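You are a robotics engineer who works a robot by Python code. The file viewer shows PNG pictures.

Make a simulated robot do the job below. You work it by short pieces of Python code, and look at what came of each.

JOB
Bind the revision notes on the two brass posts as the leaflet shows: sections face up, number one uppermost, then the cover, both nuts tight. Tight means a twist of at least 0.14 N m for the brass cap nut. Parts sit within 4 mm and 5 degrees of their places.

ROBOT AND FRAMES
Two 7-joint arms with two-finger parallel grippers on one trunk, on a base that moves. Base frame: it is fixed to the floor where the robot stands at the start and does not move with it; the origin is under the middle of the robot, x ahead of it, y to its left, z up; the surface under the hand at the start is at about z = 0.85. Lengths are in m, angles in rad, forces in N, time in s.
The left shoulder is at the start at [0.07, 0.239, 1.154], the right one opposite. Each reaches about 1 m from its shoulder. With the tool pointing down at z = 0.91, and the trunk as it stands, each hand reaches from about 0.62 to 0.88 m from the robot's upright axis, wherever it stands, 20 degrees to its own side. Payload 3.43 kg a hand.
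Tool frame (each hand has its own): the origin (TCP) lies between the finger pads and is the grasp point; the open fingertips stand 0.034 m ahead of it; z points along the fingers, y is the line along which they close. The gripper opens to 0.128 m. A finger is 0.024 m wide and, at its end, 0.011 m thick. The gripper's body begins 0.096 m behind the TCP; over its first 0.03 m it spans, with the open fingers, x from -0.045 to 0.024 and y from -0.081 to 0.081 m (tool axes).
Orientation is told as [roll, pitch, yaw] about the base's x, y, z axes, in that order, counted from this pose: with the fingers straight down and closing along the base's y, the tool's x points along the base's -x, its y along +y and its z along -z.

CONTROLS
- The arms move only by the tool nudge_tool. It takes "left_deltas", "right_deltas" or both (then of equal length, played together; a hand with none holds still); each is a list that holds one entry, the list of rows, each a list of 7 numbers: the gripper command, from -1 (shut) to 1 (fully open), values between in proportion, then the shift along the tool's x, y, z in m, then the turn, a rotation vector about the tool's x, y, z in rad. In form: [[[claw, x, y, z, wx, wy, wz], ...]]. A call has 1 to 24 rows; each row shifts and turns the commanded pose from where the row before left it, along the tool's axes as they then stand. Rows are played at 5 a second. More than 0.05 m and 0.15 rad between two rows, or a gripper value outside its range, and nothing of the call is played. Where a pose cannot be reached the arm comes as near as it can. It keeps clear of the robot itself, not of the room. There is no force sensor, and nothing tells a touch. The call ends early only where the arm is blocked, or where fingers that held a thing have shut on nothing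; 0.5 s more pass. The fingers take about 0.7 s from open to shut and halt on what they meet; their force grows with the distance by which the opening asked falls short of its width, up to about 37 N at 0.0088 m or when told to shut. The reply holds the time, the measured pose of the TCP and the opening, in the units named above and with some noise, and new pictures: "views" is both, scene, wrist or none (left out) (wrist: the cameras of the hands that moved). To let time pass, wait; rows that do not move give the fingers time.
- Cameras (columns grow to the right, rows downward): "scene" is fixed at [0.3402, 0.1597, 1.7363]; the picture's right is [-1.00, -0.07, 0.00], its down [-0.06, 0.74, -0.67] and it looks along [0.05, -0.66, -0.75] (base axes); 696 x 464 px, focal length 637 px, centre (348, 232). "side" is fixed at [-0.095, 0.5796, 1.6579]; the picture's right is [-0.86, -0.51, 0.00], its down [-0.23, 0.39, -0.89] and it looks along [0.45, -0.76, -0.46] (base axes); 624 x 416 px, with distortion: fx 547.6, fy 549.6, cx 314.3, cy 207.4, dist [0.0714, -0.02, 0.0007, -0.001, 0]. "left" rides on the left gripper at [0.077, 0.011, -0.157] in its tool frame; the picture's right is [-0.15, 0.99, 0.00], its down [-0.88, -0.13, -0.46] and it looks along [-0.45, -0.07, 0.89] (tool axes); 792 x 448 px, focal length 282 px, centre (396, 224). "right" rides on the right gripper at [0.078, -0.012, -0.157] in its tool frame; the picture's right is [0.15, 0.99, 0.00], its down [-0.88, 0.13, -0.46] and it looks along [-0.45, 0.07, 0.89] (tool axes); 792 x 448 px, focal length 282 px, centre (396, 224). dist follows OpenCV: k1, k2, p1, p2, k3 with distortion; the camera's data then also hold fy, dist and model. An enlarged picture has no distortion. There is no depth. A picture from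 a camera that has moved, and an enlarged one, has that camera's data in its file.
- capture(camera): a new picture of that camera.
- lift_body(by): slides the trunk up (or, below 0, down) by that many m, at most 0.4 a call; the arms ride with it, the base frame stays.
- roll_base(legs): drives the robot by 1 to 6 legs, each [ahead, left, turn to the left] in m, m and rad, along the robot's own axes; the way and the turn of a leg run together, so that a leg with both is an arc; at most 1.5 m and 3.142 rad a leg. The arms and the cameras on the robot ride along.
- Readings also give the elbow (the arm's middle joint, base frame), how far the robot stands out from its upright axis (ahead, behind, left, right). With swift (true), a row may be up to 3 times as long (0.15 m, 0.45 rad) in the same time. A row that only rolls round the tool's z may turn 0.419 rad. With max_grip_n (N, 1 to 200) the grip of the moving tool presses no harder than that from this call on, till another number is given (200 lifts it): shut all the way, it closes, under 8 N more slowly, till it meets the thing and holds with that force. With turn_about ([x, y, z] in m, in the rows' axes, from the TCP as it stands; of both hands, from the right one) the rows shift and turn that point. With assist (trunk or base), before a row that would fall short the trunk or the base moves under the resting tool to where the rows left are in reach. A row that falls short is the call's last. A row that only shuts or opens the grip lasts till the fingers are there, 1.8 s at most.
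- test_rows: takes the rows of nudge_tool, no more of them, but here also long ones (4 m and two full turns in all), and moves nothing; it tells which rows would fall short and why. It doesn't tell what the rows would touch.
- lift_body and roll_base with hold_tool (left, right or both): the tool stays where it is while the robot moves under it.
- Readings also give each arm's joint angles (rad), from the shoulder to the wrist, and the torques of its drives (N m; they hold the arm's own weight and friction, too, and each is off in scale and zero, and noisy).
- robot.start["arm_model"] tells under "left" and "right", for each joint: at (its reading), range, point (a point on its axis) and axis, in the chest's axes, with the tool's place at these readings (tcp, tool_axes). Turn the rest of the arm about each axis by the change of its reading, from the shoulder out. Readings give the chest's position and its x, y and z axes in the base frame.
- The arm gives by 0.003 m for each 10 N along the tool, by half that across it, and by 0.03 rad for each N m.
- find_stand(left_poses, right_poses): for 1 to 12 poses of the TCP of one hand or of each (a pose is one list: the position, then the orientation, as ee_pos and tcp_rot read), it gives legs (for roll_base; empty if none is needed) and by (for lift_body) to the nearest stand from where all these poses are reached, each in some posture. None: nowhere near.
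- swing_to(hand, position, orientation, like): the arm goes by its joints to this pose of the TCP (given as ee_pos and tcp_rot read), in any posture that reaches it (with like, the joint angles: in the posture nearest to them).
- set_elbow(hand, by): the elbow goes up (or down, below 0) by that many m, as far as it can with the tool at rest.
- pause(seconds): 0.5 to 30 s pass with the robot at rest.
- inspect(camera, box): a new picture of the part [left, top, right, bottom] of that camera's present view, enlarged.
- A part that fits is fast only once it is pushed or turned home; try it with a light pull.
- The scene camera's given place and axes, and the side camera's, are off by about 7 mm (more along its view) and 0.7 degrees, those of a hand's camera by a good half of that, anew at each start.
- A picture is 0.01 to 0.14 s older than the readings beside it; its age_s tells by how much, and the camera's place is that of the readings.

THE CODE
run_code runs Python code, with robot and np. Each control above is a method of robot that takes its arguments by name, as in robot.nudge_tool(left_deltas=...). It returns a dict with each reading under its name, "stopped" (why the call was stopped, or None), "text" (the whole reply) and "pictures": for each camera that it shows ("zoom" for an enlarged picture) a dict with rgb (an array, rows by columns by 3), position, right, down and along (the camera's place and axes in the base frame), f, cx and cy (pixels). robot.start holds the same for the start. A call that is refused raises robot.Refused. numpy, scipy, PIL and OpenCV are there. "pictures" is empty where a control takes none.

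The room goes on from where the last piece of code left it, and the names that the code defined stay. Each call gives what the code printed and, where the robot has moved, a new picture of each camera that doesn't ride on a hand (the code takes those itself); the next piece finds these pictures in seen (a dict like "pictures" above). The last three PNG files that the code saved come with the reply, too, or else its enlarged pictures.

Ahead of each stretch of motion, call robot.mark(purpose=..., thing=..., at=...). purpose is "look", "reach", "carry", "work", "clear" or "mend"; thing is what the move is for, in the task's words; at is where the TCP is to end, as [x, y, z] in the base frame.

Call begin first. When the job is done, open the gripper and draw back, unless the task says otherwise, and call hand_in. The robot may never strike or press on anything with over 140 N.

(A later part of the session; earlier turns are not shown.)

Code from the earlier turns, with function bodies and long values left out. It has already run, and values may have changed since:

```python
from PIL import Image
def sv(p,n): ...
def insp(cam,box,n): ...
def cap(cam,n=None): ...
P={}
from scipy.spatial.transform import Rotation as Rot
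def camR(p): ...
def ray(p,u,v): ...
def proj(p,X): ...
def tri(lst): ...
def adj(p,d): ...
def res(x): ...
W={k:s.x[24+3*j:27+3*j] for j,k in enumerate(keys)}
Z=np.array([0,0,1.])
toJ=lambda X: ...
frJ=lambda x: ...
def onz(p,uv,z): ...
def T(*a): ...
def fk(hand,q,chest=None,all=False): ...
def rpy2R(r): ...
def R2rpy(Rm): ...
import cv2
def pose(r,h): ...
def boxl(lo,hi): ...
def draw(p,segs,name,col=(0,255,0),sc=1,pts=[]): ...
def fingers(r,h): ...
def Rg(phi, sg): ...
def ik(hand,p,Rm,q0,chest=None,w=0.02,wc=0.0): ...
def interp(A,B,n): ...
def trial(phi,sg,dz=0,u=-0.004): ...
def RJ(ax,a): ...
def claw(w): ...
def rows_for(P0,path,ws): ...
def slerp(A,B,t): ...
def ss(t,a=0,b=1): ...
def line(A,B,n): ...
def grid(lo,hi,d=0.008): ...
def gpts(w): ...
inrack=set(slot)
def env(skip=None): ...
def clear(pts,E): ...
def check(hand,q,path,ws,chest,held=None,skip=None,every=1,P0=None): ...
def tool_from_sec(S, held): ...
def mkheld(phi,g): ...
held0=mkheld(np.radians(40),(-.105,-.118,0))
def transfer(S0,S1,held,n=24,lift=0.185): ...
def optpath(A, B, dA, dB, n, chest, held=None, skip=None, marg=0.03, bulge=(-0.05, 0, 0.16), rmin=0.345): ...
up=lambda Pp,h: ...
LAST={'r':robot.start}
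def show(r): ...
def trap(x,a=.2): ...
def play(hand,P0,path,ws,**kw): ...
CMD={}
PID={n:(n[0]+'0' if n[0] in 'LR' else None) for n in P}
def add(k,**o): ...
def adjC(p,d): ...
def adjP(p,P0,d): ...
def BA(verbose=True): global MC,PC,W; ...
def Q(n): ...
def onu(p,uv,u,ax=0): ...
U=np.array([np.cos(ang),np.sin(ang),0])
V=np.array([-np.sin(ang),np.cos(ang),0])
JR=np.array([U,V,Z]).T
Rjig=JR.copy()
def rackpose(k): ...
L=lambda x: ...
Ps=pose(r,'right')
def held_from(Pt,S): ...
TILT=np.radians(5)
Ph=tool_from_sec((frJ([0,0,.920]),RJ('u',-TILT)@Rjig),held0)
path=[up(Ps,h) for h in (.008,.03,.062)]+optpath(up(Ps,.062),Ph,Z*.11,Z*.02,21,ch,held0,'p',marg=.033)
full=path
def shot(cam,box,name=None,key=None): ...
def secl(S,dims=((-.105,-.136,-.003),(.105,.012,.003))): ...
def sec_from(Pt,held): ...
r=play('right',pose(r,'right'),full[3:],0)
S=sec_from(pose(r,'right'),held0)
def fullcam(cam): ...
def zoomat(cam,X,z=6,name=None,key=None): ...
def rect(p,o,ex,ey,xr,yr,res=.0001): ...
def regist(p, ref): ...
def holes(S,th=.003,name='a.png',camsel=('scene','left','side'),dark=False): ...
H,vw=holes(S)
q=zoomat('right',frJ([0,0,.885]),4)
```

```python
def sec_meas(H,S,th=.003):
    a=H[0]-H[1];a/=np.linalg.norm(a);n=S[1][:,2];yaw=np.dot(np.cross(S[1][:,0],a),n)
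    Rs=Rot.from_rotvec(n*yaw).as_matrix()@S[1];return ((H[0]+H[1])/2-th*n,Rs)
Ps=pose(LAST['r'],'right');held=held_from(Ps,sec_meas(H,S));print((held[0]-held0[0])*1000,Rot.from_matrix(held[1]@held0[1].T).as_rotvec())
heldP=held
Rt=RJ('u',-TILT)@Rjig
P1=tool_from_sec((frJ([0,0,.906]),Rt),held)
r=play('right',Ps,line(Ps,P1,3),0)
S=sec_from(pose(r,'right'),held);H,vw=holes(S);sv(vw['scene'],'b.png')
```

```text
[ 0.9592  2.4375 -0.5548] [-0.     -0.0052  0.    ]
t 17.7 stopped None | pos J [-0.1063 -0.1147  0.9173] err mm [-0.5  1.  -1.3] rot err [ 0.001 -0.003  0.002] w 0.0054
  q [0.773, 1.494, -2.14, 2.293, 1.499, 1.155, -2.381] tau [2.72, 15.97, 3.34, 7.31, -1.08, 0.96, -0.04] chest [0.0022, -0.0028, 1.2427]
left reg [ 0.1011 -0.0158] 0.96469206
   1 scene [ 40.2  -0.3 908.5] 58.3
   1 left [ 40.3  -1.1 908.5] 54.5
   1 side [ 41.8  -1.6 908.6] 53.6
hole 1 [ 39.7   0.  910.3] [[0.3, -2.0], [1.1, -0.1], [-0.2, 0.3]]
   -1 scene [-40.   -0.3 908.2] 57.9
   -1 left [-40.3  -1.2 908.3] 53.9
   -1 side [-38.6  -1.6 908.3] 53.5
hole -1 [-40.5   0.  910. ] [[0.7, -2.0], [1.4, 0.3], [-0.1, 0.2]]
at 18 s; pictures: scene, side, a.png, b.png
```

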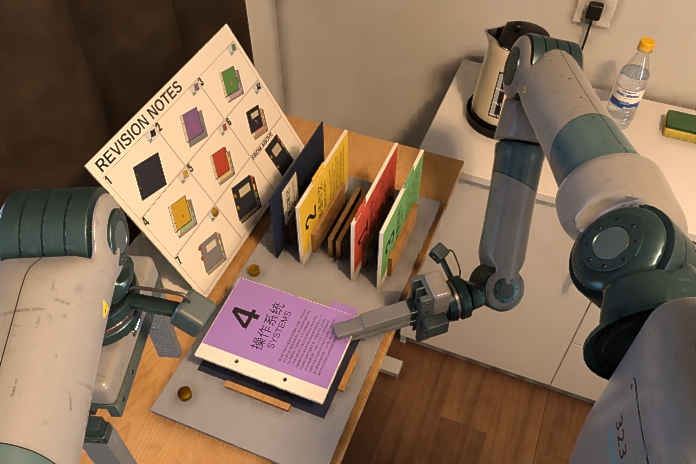

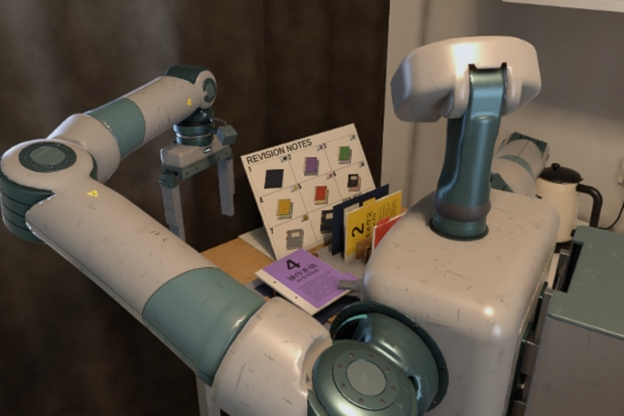

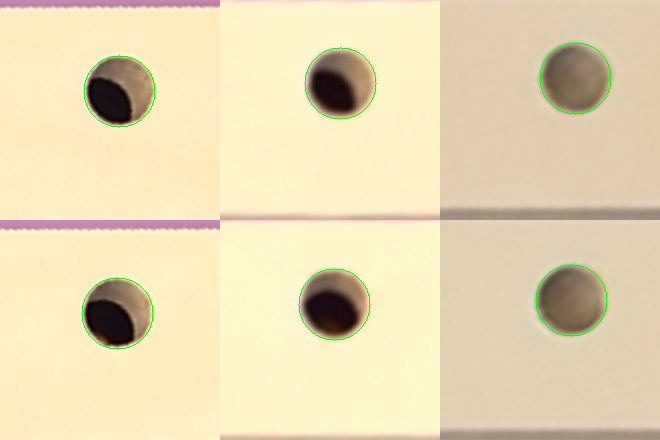

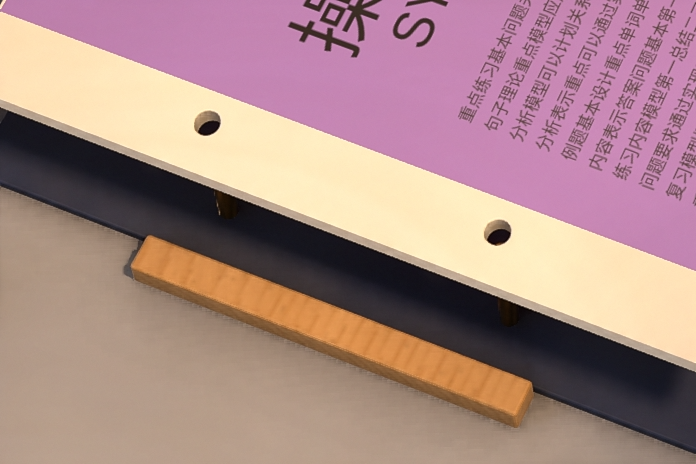

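```python
def rel(hand,steps,ws,**kw):
    # steps: cumulative jig-frame offsets from the present pose
    Ps=pose(LAST['r'],hand);return play(hand,Ps,[(Ps[0]+JR@np.array(s),Ps[1]) for s in steps],ws,**kw)
r=rel('right',[(.0004,.0003,-z) for z in (.002,.005,.008,.012,.014)],0)
S=sec_from(pose(r,'right'),held);H,vw=holes(S);sv(vw['scene'],'b.png');cap('right','c.png');
```

```text
t 19.0 stopped None | pos J [-0.1056 -0.1148  0.9049] err mm [ 0.3 -0.4  1.6] rot err [0. 0. 0.] w 0.0054
  q [0.756, 1.459, -2.142, 2.258, 1.497, 1.182, -2.375] tau [3.34, 15.45, 3.47, 6.53, -0.96, 1.13, -0.05] chest [0.0024, -0.0028, 1.2426]
left reg [ 0.0435 -0.1678] 0.94992995
   1 scene [ 40.3   1.  895.9] 30.5
   1 left [ 40.5   0.5 896. ] 27.2
   1 side [ 40.7   0.4 896. ] 27.9
hole 1 [ 40.3   0.8 896.3] [[0.2, -1.3], [0.5, -0.3], [-0.2, 0.3]]
   -1 scene [-39.7   1.  895.7] 30.4
   -1 left [-39.8   0.4 895.7] 26.3
   -1 side [-39.5   0.3 895.8] 30.3
hole -1 [-39.9   0.8 896. ] [[0.8, -1.4], [0.7, 0.1], [-0.4, 0.2]]
at 19 s; pictures: scene, side, a.png, b.png, c.png
```

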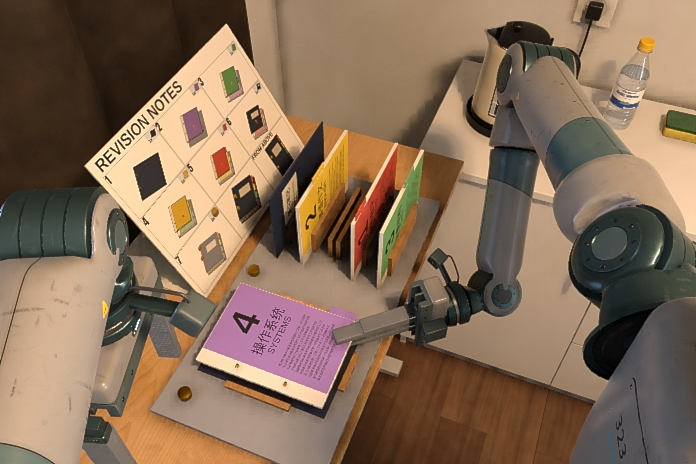

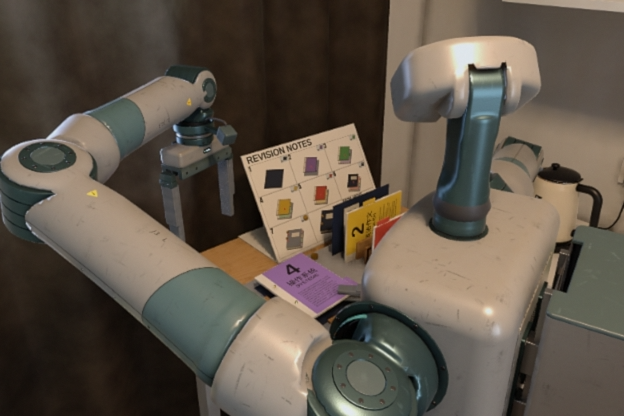

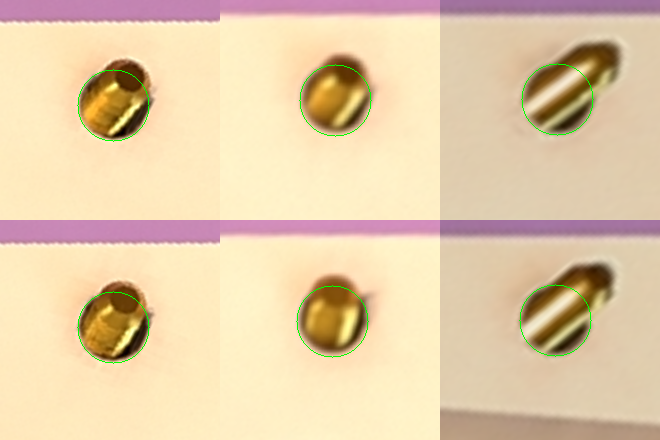

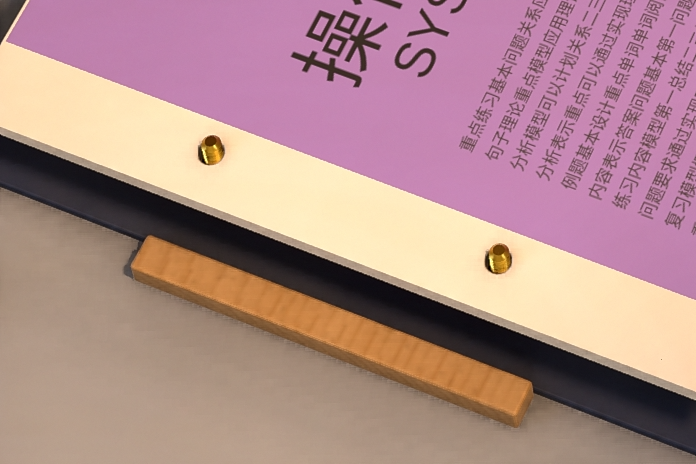

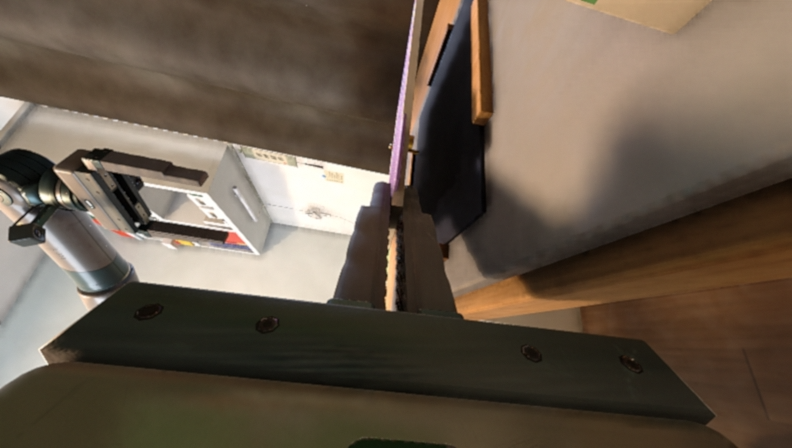

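```python
Ps=pose(LAST['r'],'right')
r=rel('right',[(0,-.0003,-z) for z in (.003,.008,.011)],0)
def release(thing,w=.013,dist=.058,dz=-.002,lift=0):
    Ps=pose(LAST['r'],'right');d=-(Ps[1][:,2]@JR);d[2]=0;d/=np.linalg.norm(d)
    st=[(0,0,lift),(0,0,lift)]+[d*dist*ss(t)+[0,0,lift+dz*ss(t,.2,.7)] for t in np.arange(1,8)/7]
    robot.mark(purpose='clear',thing=thing,at=L(Ps[0]+JR@st[-1]))
    return rel('right',st,w)
r=release('section 4 (purple)')
S=(frJ([0,0,.868]),Rjig)
draw(shot('scene',[180,270,400,430]),secl(S),'a.png',sc=2);shot('right',[300,0,600,250],'b.png');
```

```text
t 20.1 stopped None | pos J [-0.1062 -0.1156  0.8926] err mm [-0.6 -0.5 -1.3] rot err [0. 0. 0.] w 0.0054
  q [0.738, 1.433, -2.143, 2.229, 1.494, 1.203, -2.37] tau [3.68, 15.38, 3.26, 6.71, -1.07, 1.05, 0.06] chest [0.0024, -0.0028, 1.2426]
t 22.5 stopped None | pos J [-0.1494 -0.1526  0.8919] err mm [ 1.4 -0.   1.3] rot err [ 0.001  0.002 -0.001] w 0.0137
  q [0.644, 1.485, -2.189, 2.208, 1.367, 1.299, -2.321] tau [0.93, 18.09, 1.17, 6.1, -0.86, 0.78, 0.05] chest [0.002, -0.0028, 1.2427]
at 22 s; pictures: scene, side, a.png, b.png
```

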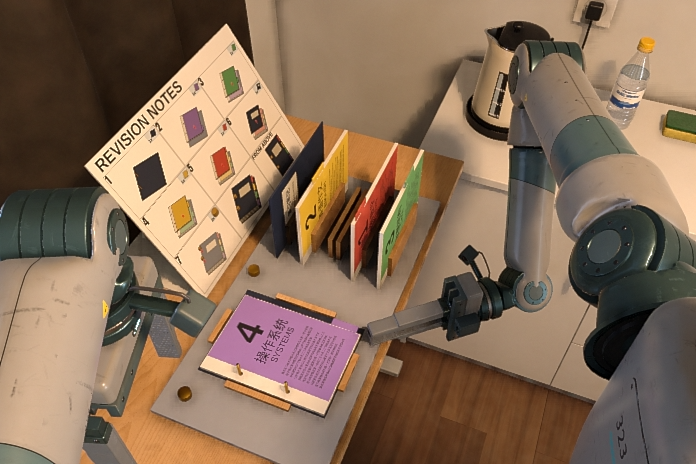

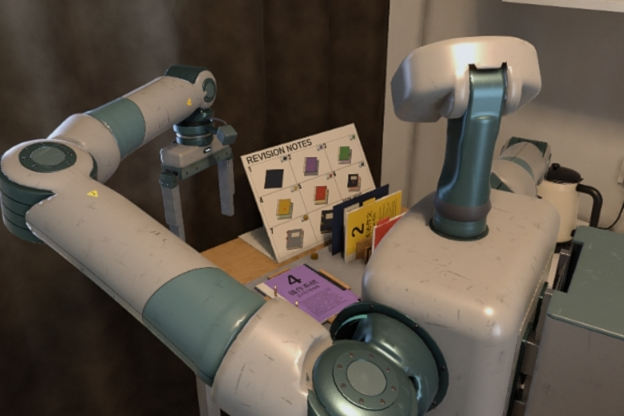

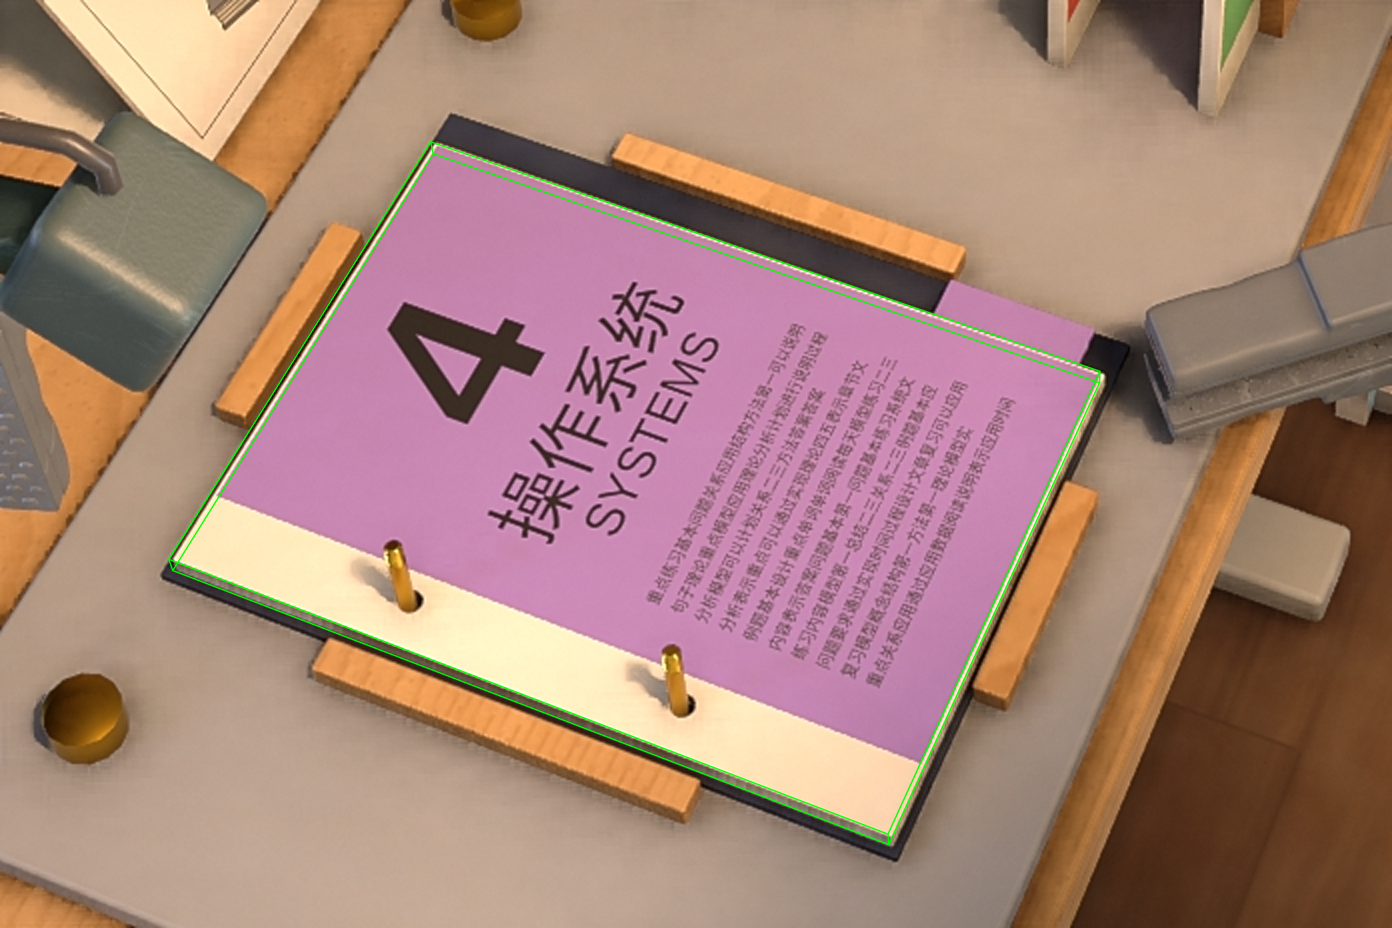

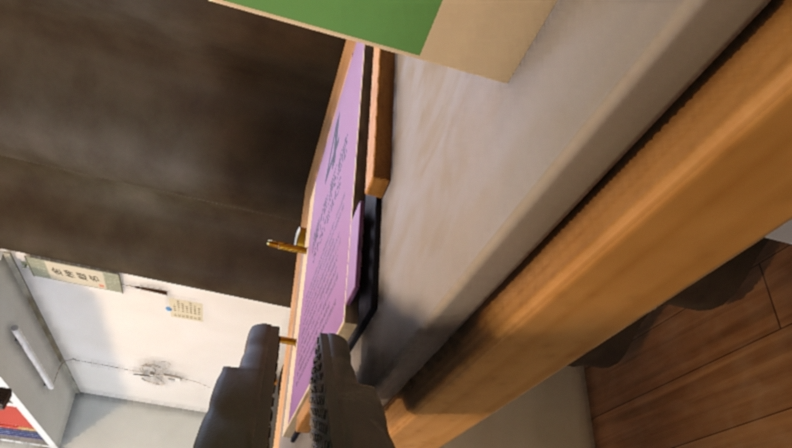

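```python
inrack.discard('p');ZS=0.871
def est(hand,k=.6):
    m=pose(LAST['r'],hand)
    if hand not in CMD: return m
    c=CMD[hand];return (c[0]+k*(m[0]-c[0]),slerp(c[1],m[1],k))
def plan_reach(k,held=held0,S=None,bulge=(-.05,0,.06),n=20):
    r=LAST['r'];Ps=est('right');ch=np.array(r['chest position']);Pg=tool_from_sec(S or rackpose(k),held);z=Pg[1][:,2]
    Ppre=(Pg[0]-z*.06,Pg[1])
    path=optpath(Ps,Ppre,Z*.02-U*.008,-z*.025+Z*.012,n,ch,None,None,marg=.035,bulge=bulge)+[(Pg[0]-z*d,Pg[1]) for d in (.046,.032,.021,.015)]
    w0=r['right_width'];ws=[w0+(.026-w0)*(i>=3) for i in range(len(path))]
    check('right',np.array(r['right_joint angles']),path,ws,ch,every=2,P0=Ps)
    print(robot.test_rows(right_deltas=[rows_for(Ps,path,ws)])['text'])
    return Ps,path,ws,Pg
Ps,path,ws,Pg=plan_reach('g')
```

```text
0 [-0.153 -0.16   0.9  ] [ 0.62  1.53 -2.14  2.2   1.32  1.26 -2.3 ] 0.0 F (0.0163, 'board') B (0.0515, 'table') S  arm (0.1913, 'table')
2 [-0.163 -0.195  0.925] [ 0.57  1.67 -2.05  2.15  1.11  1.2  -2.23] 0.0 F (0.0419, 'board') B (0.0485, 'table') S  arm (0.1928, 'table')
4 [-0.173 -0.232  0.956] [ 0.52  1.8  -1.96  2.09  0.9   1.19 -2.15] 0.0 F (0.0366, 'sec_g') B (0.0593, 'sec_g') S  arm (0.2014, 'table')
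6 [-0.18  -0.27   0.985] [ 0.48  1.91 -1.87  2.01  0.72  1.24 -2.1 ] 0.0 F (0.0391, 'sec_g') B (0.0477, 'sec_g') S  arm (0.1913, 'sec_g')
8 [-0.181 -0.312  1.012] [ 0.47  1.99 -1.78  1.9   0.55  1.31 -2.07] 0.0 F (0.0407, 'sec_g') B (0.0468, 'sec_g') S  arm (0.1842, 'sec_g')
10 [-0.176 -0.356  1.039] [ 0.47  2.04 -1.68  1.76  0.39  1.4  -2.07] 0.0 F (0.0369, 'sec_g') B (0.0348, 'sec_g') S  arm (0.1846, 'kettle')
12 [-0.164 -0.398  1.066] [ 0.49  2.07 -1.58  1.61  0.24  1.48 -2.08] 0.0 F (0.0392, 'sec_g') B (0.0628, 'kettle') S  arm (0.1581, 'kettle')
14 [-0.147 -0.434  1.085] [ 0.5   2.06 -1.48  1.46  0.11  1.56 -2.11] 0.0 F (0.0358, 'sec_g') B (0.068, 'kettle') S  arm (0.1558, 'kettle')
16 [-0.125 -0.467  1.079] [ 0.51  2.   -1.38  1.31 -0.03  1.61 -2.18] 0.0 F (0.0243, 'sec_g') B (0.0844, 'kettle') S  arm (0.1551, 'kettle')
18 [-0.105 -0.491  1.046] [ 0.52  1.92 -1.32  1.2  -0.18  1.6  -2.29] 0.0 F (0.0144, 'sec_g') B (0.0799, 'kettle') S  arm (0.1409, 'kettle')
20 [-0.101 -0.482  1.022] [ 0.53  1.9  -1.34  1.24 -0.22  1.53 -2.31] 0.0 F (0.009, 'sec_g') B (0.0743, 'kettle') S  arm (0.1349, 'kettle')
22 [-0.101 -0.463  1.005] [ 0.55  1.9  -1.36  1.31 -0.22  1.45 -2.31] 0.0 F (0.009, 'sec_g') B (0.0746, 'kettle') S  arm (0.1399, 'kettle')
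23 [-0.101 -0.458  1.002] [ 0.55  1.9  -1.36  1.33 -0.22  1.44 -2.3 ] 0.0 F (0.009, 'sec_g') B (0.0746, 'kettle') S  arm (0.1417, 'kettle')
max step 0.02629631574864762 0.12371158255868937
every row is in reach
at 22 s; pictures: scene, side
```

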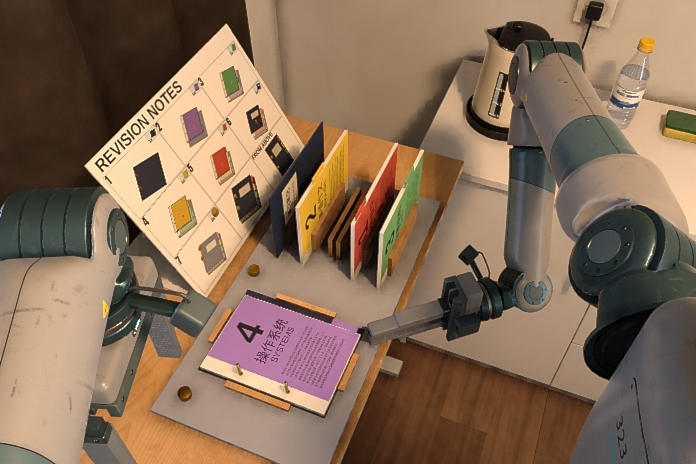

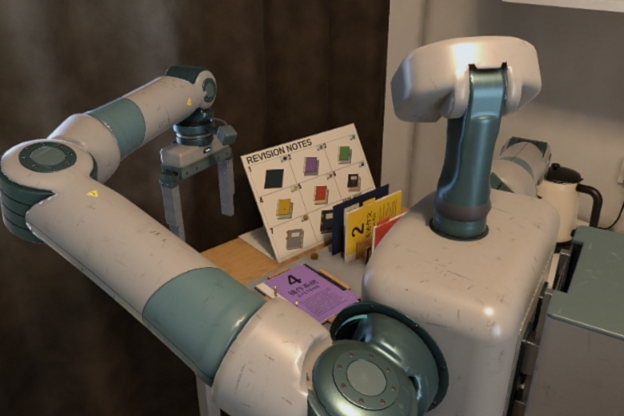

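```python
robot.mark(purpose='reach',thing='section 3 (green)',at=L(Pg[0]))
r=play('right',Ps,path,ws)
draw(shot('right',[320,60,480,250]),secl(rackpose('g')),'a.png');draw(zoomat('scene',Pg[0],5),secl(rackpose('g')),'b.png')
```

```text
t 27.7 stopped None | pos J [-0.1015 -0.4576  1.0016] err mm [-0.7  0.4 -0. ] rot err [-0.001  0.003  0.001] w 0.0255
  q [0.625, 1.911, -1.405, 1.351, -0.251, 1.433, -2.283] tau [0.82, 25.56, 6.4, -1.73, 0.6, 0.35, 0.05] chest [0.0048, -0.0035, 1.2424]
at 28 s; pictures: scene, side, a.png, b.png
```

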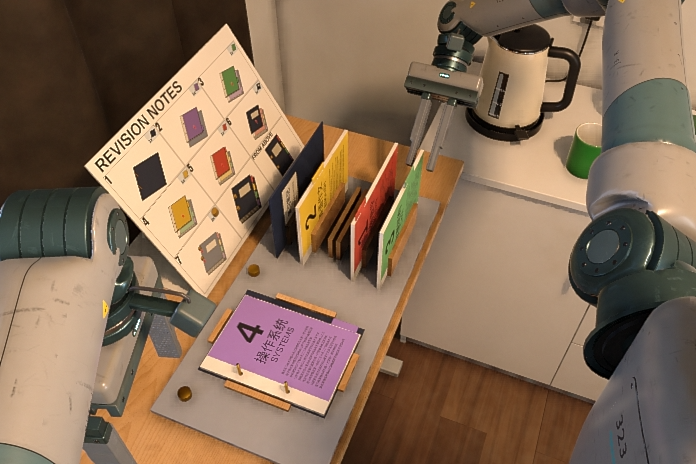

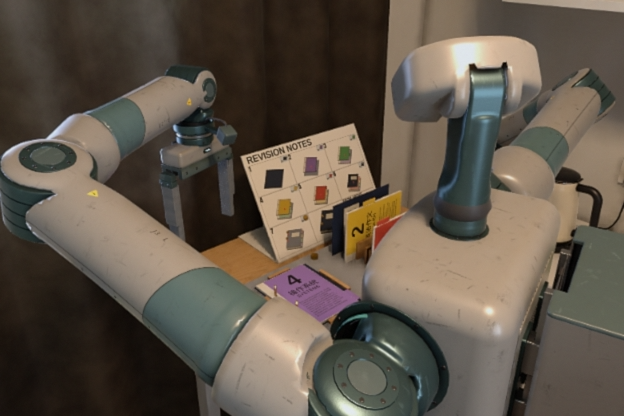

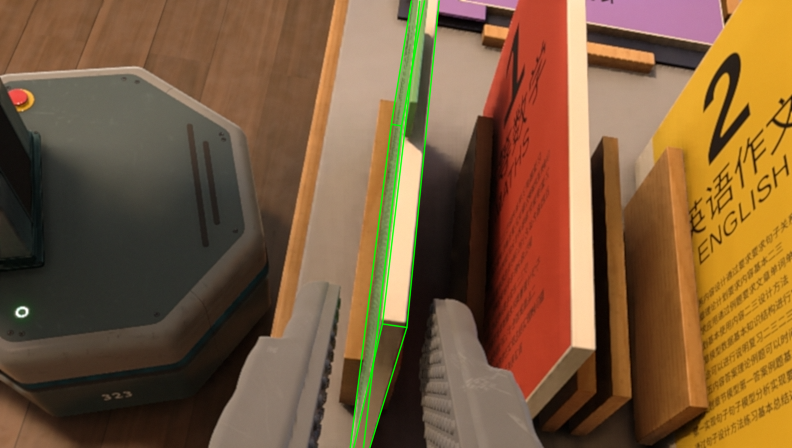

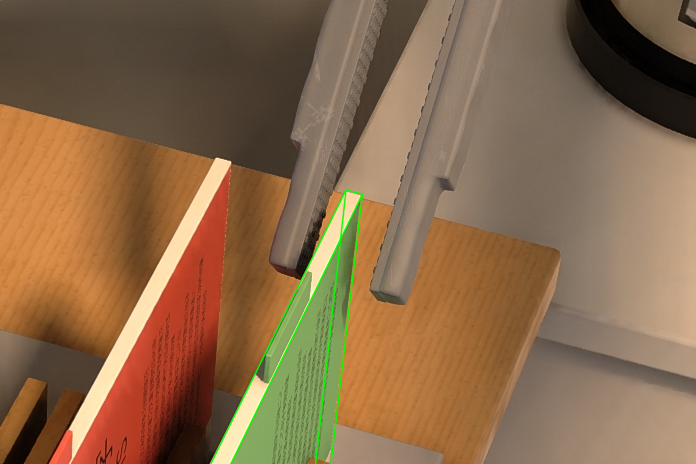

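```python
def grip(Pg):
    Ps=est('right');return play('right',Ps,line(Ps,Pg,3)+[Pg],[.026]*3+[0])
def plan_carry(k,held=held0,z=.913,tilt=TILT,bulge=(-.05,0,.16),dA=.11,n=21):
    r=LAST['r'];Ps=est('right');ch=np.array(r['chest position'])
    Ph=tool_from_sec((frJ([0.0005,0.0005,z]),RJ('u',-tilt)@Rjig),held)
    path=[up(Ps,h) for h in (.008,.03,.062)]+optpath(up(Ps,.062),Ph,Z*dA,Z*.02,n,ch,held,k,marg=.033,bulge=bulge)
    check('right',np.array(r['right_joint angles']),path,0.006,ch,held,k,every=2,P0=Ps)
    print(robot.test_rows(right_deltas=[rows_for(Ps,path,0)])['text']);return Ps,path,Ph
r=grip(Pg)
Ps,path,Ph=plan_carry('g')
```

```text
t 29.1 stopped None | pos J [-0.1018 -0.4465  0.992 ] err mm [-1. -0.  0.] rot err [ 0.001 -0.004  0.001] w 0.0056
  q [0.628, 1.906, -1.419, 1.386, -0.246, 1.389, -2.29] tau [0.59, 24.66, 6.28, -1.3, 0.63, 0.22, -0.01] chest [0.0047, -0.0034, 1.2424]
0 [-0.101 -0.447  1.   ] [ 0.63  1.91 -1.4   1.38 -0.25  1.41 -2.27] 0.0 F (0.0228, 'sec_r') B (0.0788, 'sec_r') S (-0.0139, 'walls') arm (0.1507, 'kettle')
2 [-0.101 -0.447  1.054] [ 0.63  1.98 -1.32  1.4  -0.27  1.47 -2.19] 0.0 F (0.0307, 'sec_r') B (0.1135, 'sec_r') S (0.011, 'walls') arm (0.1826, 'kettle')
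4 [-0.104 -0.425  1.081] [ 0.64  2.02 -1.3   1.47 -0.2   1.47 -2.07] 0.0 F (0.0428, 'sec_r') B (0.1111, 'sec_r') S (0.0341, 'sec_r') arm (0.2008, 'kettle')
6 [-0.112 -0.389  1.074] [ 0.65  2.04 -1.38  1.58 -0.07  1.39 -1.98] 0.0 F (0.0468, 'sec_r') B (0.0741, 'sec_r') S (0.0306, 'sec_r') arm (0.2006, 'kettle')
8 [-0.12  -0.355  1.067] [ 0.67  2.06 -1.47  1.71  0.05  1.3  -1.91] 0.0 F (0.0522, 'sec_r') B (0.0409, 'sec_r') S (0.0343, 'sec_r') arm (0.2068, 'sec_r')
10 [-0.126 -0.318  1.058] [ 0.69  2.06 -1.55  1.83  0.18  1.2  -1.86] 0.0 F (0.0522, 'sec_r') B (0.0358, 'sec_r') S (0.0403, 'sec_r') arm (0.1855, 'sec_r')
12 [-0.13  -0.279  1.043] [ 0.71  2.04 -1.65  1.96  0.34  1.09 -1.86] 0.0 F (0.0468, 'sec_r') B (0.0329, 'sec_r') S (0.0425, 'sec_r') arm (0.1712, 'sec_r')
14 [-0.132 -0.24   1.023] [ 0.74  1.99 -1.77  2.08  0.53  0.98 -1.91] 0.0 F (0.0474, 'sec_r') B (0.0514, 'sec_r') S (0.0361, 'sec_r') arm (0.176, 'sec_r')
16 [-0.132 -0.206  1.002] [ 0.76  1.92 -1.89  2.18  0.76  0.92 -2.02] 0.0 F (0.0603, 'sec_r') B (0.0466, 'walls') S (0.0405, 'sec_r') arm (0.1818, 'walls')
18 [-0.129 -0.176  0.983] [ 0.76  1.83 -1.98  2.25  1.01  0.92 -2.17] 0.0 F (0.0722, 'sec_r') B (0.0373, 'walls') S (0.0575, 'sec_r') arm (0.1828, 'walls')
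20 [-0.12  -0.148  0.961] [ 0.72  1.7  -2.01  2.3   1.27  0.99 -2.29] 0.0 F (0.0711, 'stack') B (0.0375, 'board') S (0.0392, 'postN') arm (0.1822, 'walls')
22 [-0.108 -0.123  0.934] [ 0.65  1.56 -1.98  2.31  1.46  1.09 -2.36] 0.0 F (0.0417, 'stack') B (0.0167, 'table') S (0.0177, 'postN') arm (0.1668, 'table')
23 [-0.105 -0.117  0.923] [ 0.62  1.52 -1.96  2.3   1.5   1.12 -2.36] 0.0 F (0.0307, 'stack') B (0.0126, 'table') S (0.009, 'postF') arm (0.1606, 'table')
max step 0.03200000000000002 0.11623097912341838
every row is in reach
at 29 s; pictures: scene, side
```

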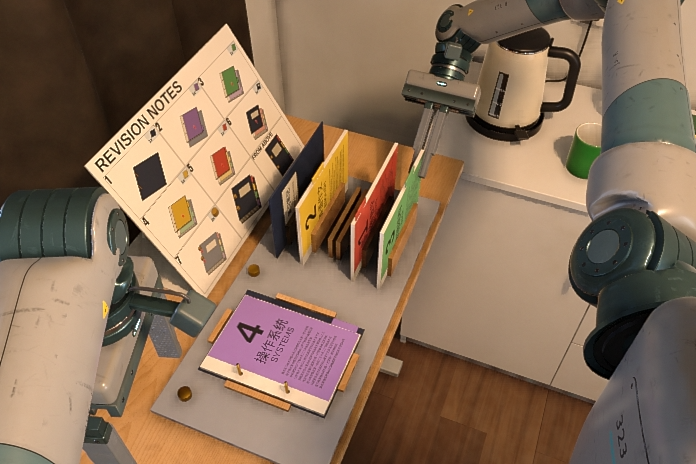

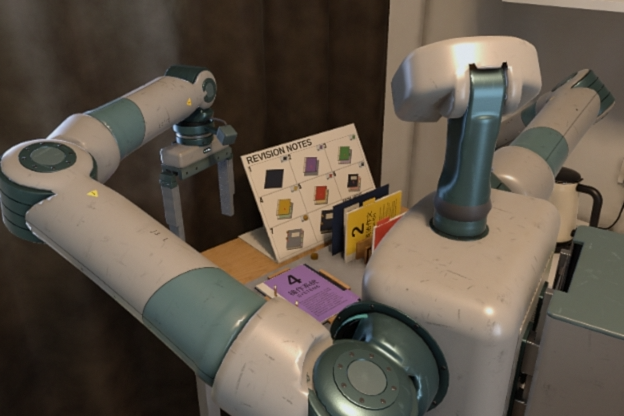

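```python
robot.mark(purpose='carry',thing='section 3 (green)',at=L(Ph[0]-Z*.025))
r=play('right',Ps,path,0)
S=sec_from(pose(r,'right'),held0);H,vw=holes(S);sv(vw['scene'],'b.png')
```

```text
t 34.5 stopped None | pos J [-0.1039 -0.118   0.9224] err mm [ 0.6 -0.9 -0.9] rot err [0.001 0.    0.   ] w 0.0056
  q [0.757, 1.513, -2.105, 2.3, 1.497, 1.129, -2.368] tau [3.15, 15.53, 3.24, 7.01, -1.06, 1.19, -0.05] chest [0.0049, -0.0035, 1.2419]
left reg [ 0.0681 -0.06  ] 0.96261173
   1 scene [ 41.6  -1.  915.3] 57.5
   1 left [ 41.9  -1.9 915.3] 54.1
   1 side [ 40.9  -1.1 915.3] 52.4
hole 1 [ 42.2  -2.  914.1] [[0.4, -1.7], [1.2, 0.0], [-0.1, 0.2]]
   -1 scene [-38.4  -1.1 915.3] 56.7
   -1 left [-38.2  -2.2 915.4] 55.3
   -1 side [-39.3  -1.3 915.3] 54.2
hole -1 [-38.   -2.3 914. ] [[1.0, -2.0], [1.6, 0.4], [-0.1, 0.2]]
at 34 s; pictures: scene, side, a.png, b.png
```

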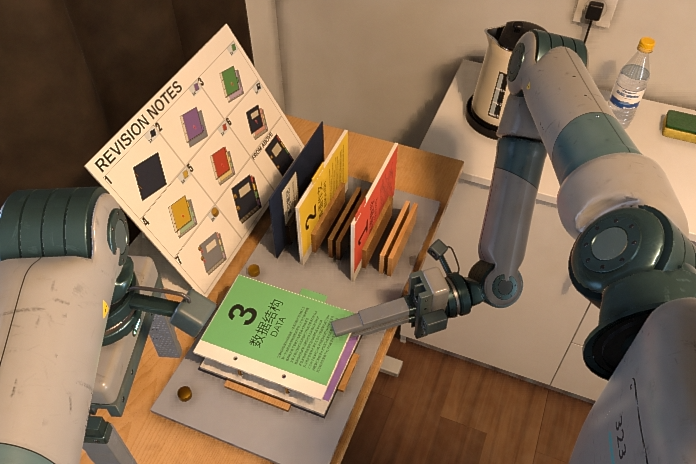

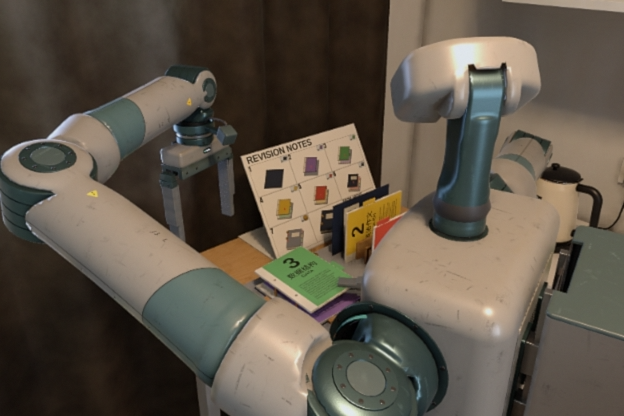

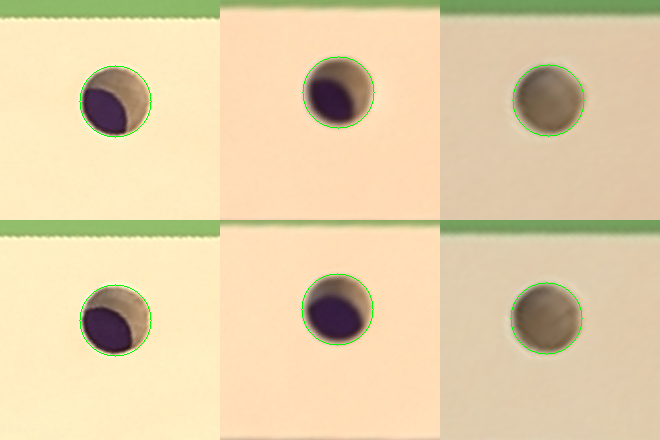

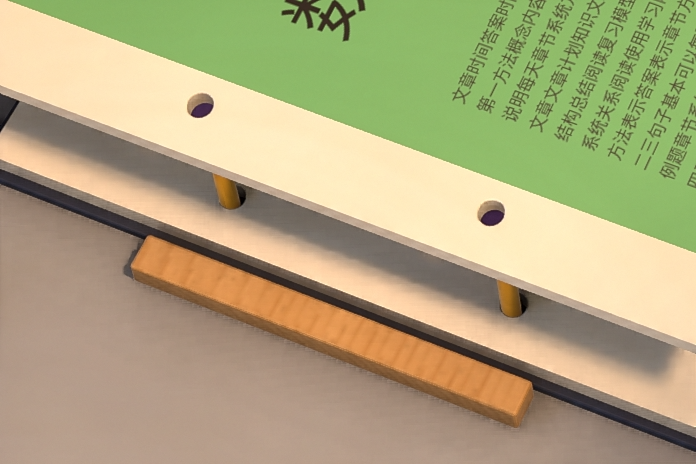

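```python
def aligned_path(H,zs,vt=.0002,fr=None):
    Ps=pose(LAST['r'],'right');c=(H[0]+H[1])/2;cj=toJ(c);d=(H[0]-H[1])@JR;yaw=-np.arctan2(d[1],d[0]);path=[]
    for i,z in enumerate(zs):
        f=1 if fr is None else fr[i];Rm=RJ('z',yaw*f);tgt=frJ([cj[0]*(1-f),cj[1]*(1-f)+vt*f,z]);path.append((tgt+Rm@(Ps[0]-c),Rm@Ps[1]))
    return Ps,path
def herr(H,vt=.0002): return max(np.linalg.norm(toJ(h)[:2]-[s*.04,vt]) for h,s in zip(H,(1,-1)))
def thread():
    global H,S,held,vw
    held=held_from(pose(LAST['r'],'right'),sec_meas(H,S));z0=toJ(H[0])[2]
    r=play('right',*aligned_path(H,[(z0+.909)/2,.909],fr=[.7,1]),0)
    S=sec_from(pose(r,'right'),held);H,vw=holes(S);print('err',herr(H))
    if herr(H)>.0012: return False
    z0=toJ(H[0])[2]
    r=play('right',*aligned_path(H,[z0-.001,.905,.902,.899,.897]),0)
    S=sec_from(pose(r,'right'),held);H,vw=holes(S);sv(vw['scene'],'b.png');return True
print(thread())
```

```text
t 35.2 stopped None | pos J [-0.1064 -0.1143  0.9184] err mm [-0.1  1.   1.1] rot err [-0.     0.     0.003] w 0.0056
  q [0.747, 1.497, -2.11, 2.297, 1.497, 1.145, -2.379] tau [3.2, 15.31, 3.08, 6.52, -1.14, 1.06, -0.1] chest [0.0049, -0.0034, 1.2419]
left reg [ 0.0678 -0.1826] 0.9687907
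   1 scene [ 38.8   1.3 910.1] 57.2
   1 left [ 39.    0.4 910.1] 53.7
   1 side [ 38.9   0.7 910.1] 52.9
hole 1 [ 39.    0.7 910. ] [[0.5, -1.9], [1.1, -0.0], [-0.1, 0.2]]
   -1 scene [-41.2   1.  910.1] 56.2
   -1 left [-41.2  -0.  910.2] 55.5
   -1 side [-41.4   0.5 910.2] 53.9
hole -1 [-41.1   0.3 909.8] [[0.9, -2.0], [1.5, 0.5], [-0.1, 0.2]]
err 0.0010895966573220112
t 36.7 stopped None | pos J [-0.1069 -0.1141  0.9061] err mm [-0.9 -0.1  0.6] rot err [ 0.01  -0.004 -0.005] w 0.0056
  q [0.726, 1.457, -2.112, 2.262, 1.499, 1.187, -2.379] tau [2.62, 15.69, 2.67, 6.39, -0.85, 0.69, -0.08] chest [0.0048, -0.0034, 1.2419]
left reg [ 0.136 -0.129] 0.94438237
   1 scene [ 40.6   0.5 899.4] 52.9
   1 left [ 40.8  -0.2 899.4] 46.7
   1 side [ 40.6   0.  899.4] 47.0
hole 1 [ 40.8  -0.  899.2] [[0.4, -1.6], [0.8, -0.0], [-0.2, 0.3]]
   -1 scene [-39.5   1.1 899.1] 49.3
   -1 left [-39.5   0.2 899.2] 42.7
   -1 side [-39.9   0.8 899.1] 37.6
hole -1 [-39.4   0.4 898.6] [[0.9, -1.6], [1.3, 0.5], [-0.0, 0.1]]
True
at 37 s; pictures: scene, side, a.png, b.png
```

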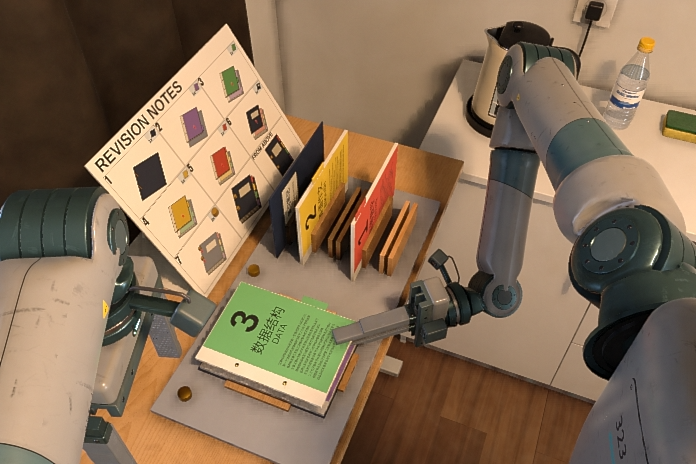

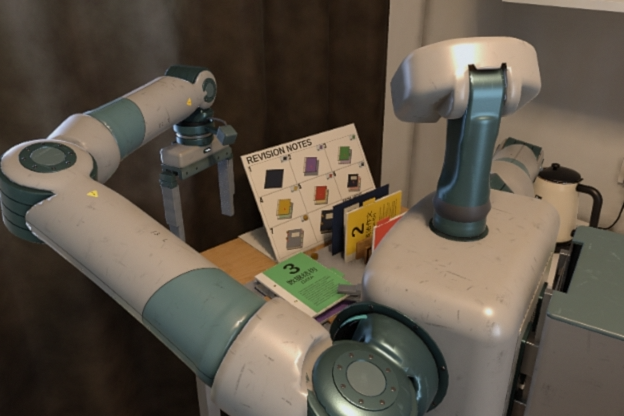

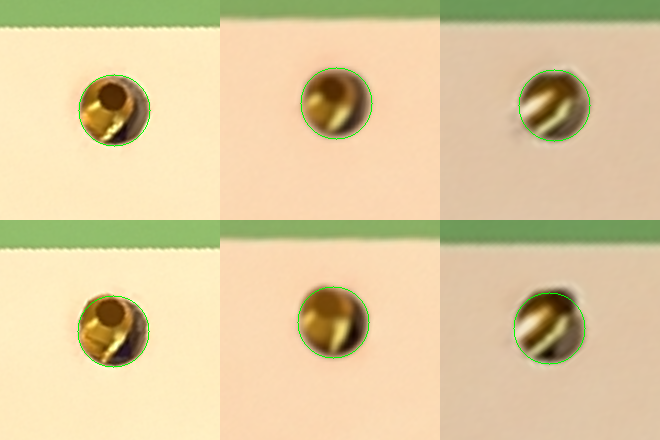

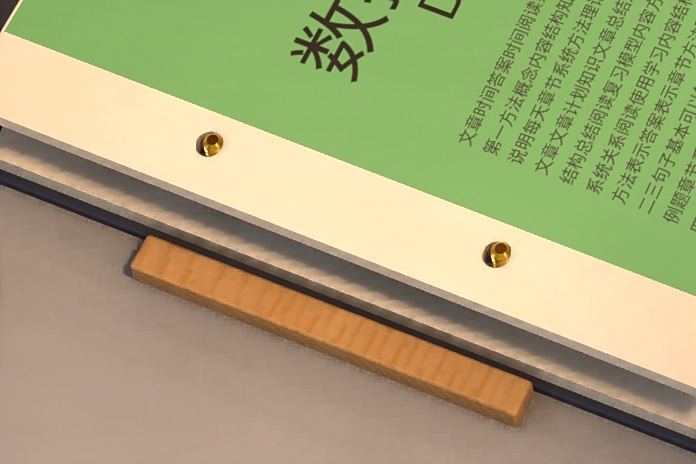

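```python
r=rel('right',[(-.0007,.0003,-.001),(-.0007,.0003,-.004),(-.0007,.0003,-.007)],0)
S=sec_from(pose(r,'right'),held);H,vw=holes(S);sv(vw['scene'],'b.png');shot('right',[300,60,520,260],'c.png');
```

```text
t 37.7 stopped None | pos J [-0.108  -0.1139  0.9011] err mm [-0.4 -0.   2. ] rot err [ 0.022 -0.018 -0.005] w 0.0056
  q [0.709, 1.429, -2.114, 2.236, 1.482, 1.234, -2.367] tau [1.21, 14.25, 0.16, 4.83, 0.08, -1.44, -0.42] chest [0.0022, -0.0029, 1.2429]
left reg [-1.6372 -0.638 ] 0.963598
   1 scene [ 40.8  -0.3 899.6] 58.7
   1 left [ 41.   -0.9 899.6] 53.0
   1 side [ 41.7  -1.2 899.7] 51.2
hole 1 [ 40.6  -0.3 900.6] [[0.2, -1.5], [0.7, -0.3], [-0.3, 0.3]]
   -1 scene [-39.3   0.6 897.9] 49.7
   -1 left [-39.3  -0.2 898. ] 42.8
   -1 side [-38.9  -0.1 898. ] 37.0
hole -1 [-39.4   0.3 898.4] [[0.3, -1.7], [1.1, 0.0], [-0.1, 0.2]]
at 38 s; pictures: scene, side, a.png, b.png, c.png
```

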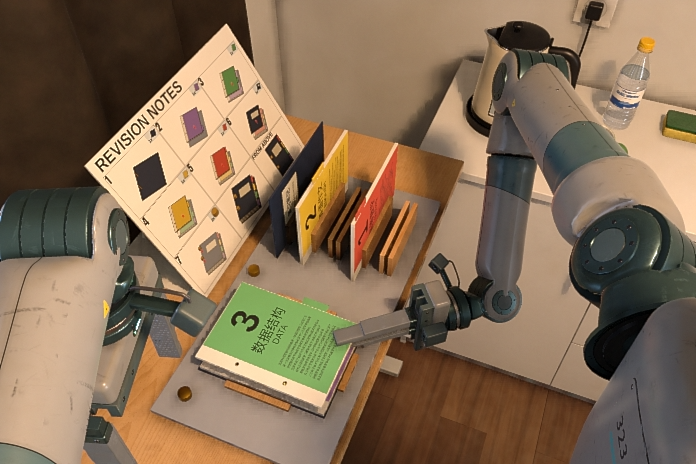

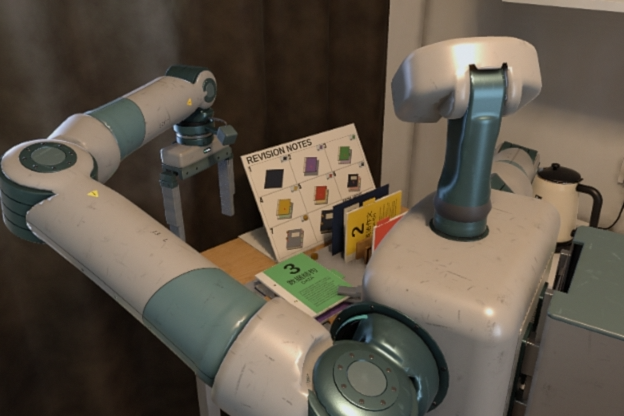

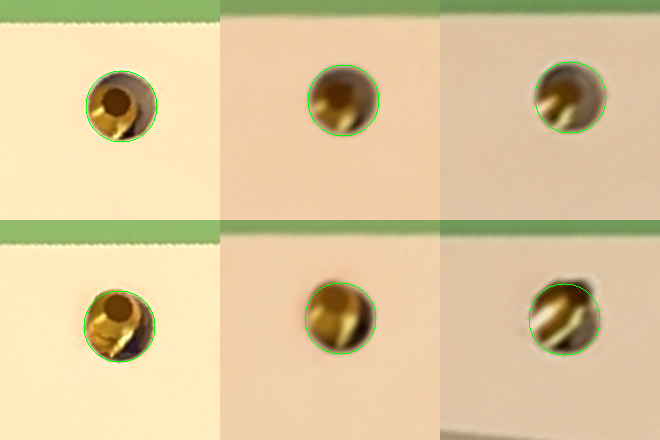

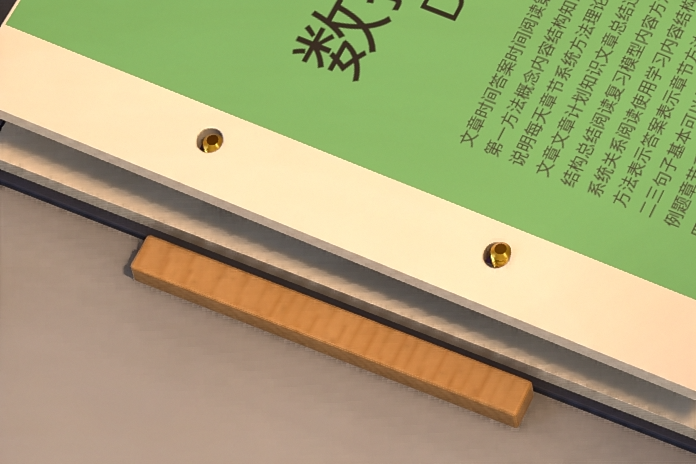

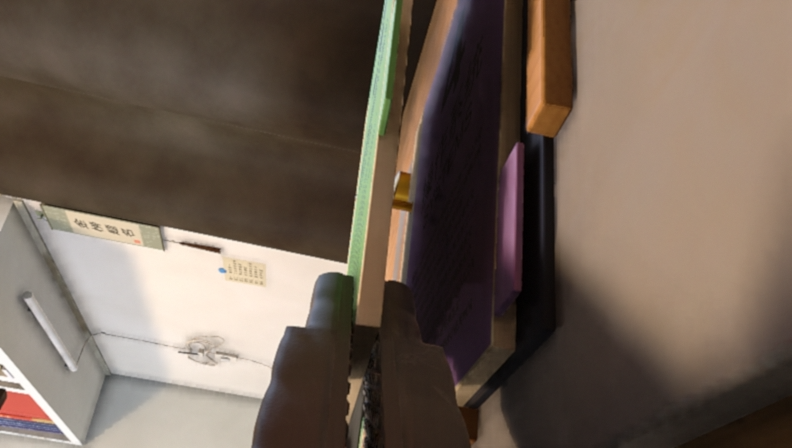

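```python
Ps=pose(LAST['r'],'right')
robot.mark(purpose='mend',thing='section 3 (green)',at=L(Ps[0]+Z*.008))
r=rel('right',[(0,0,.004),(0,0,.008),(0,0,.010)],0)
S=sec_from(pose(r,'right'),held);H,vw=holes(S);sv(vw['side'],'b.png');zoomat('right',frJ([0.02,0,.89]),6,'c.png');
```

```text
t 38.8 stopped None | pos J [-0.1066 -0.113   0.908 ] err mm [ 1.4  0.9 -3.1] rot err [-0.031  0.019  0.004] w 0.0056
  q [0.724, 1.466, -2.107, 2.274, 1.504, 1.175, -2.386] tau [4.41, 16.61, 3.67, 7.19, -1.17, 1.06, 0.02] chest [0.0042, -0.0027, 1.2439]
left reg [-1.6115 -0.5562] 0.96586233
   1 scene [ 39.4   1.3 900. ] 58.0
   1 left [ 39.7   0.7 900.1] 52.5
   1 side [ 39.3   0.9 900.1] 50.2
hole 1 [ 39.7   0.7 899.6] [[0.2, -1.4], [0.6, -0.2], [-0.3, 0.3]]
   -1 scene [-40.6   1.7 899.9] 57.9
   -1 left [-40.4   0.8 900. ] 53.0
   -1 side [-40.9   1.3 899.9] 50.7
hole -1 [-40.4   0.9 899.3] [[0.6, -1.8], [1.2, 0.2], [-0.1, 0.2]]
at 39 s; pictures: scene, side, a.png, b.png, c.png
```

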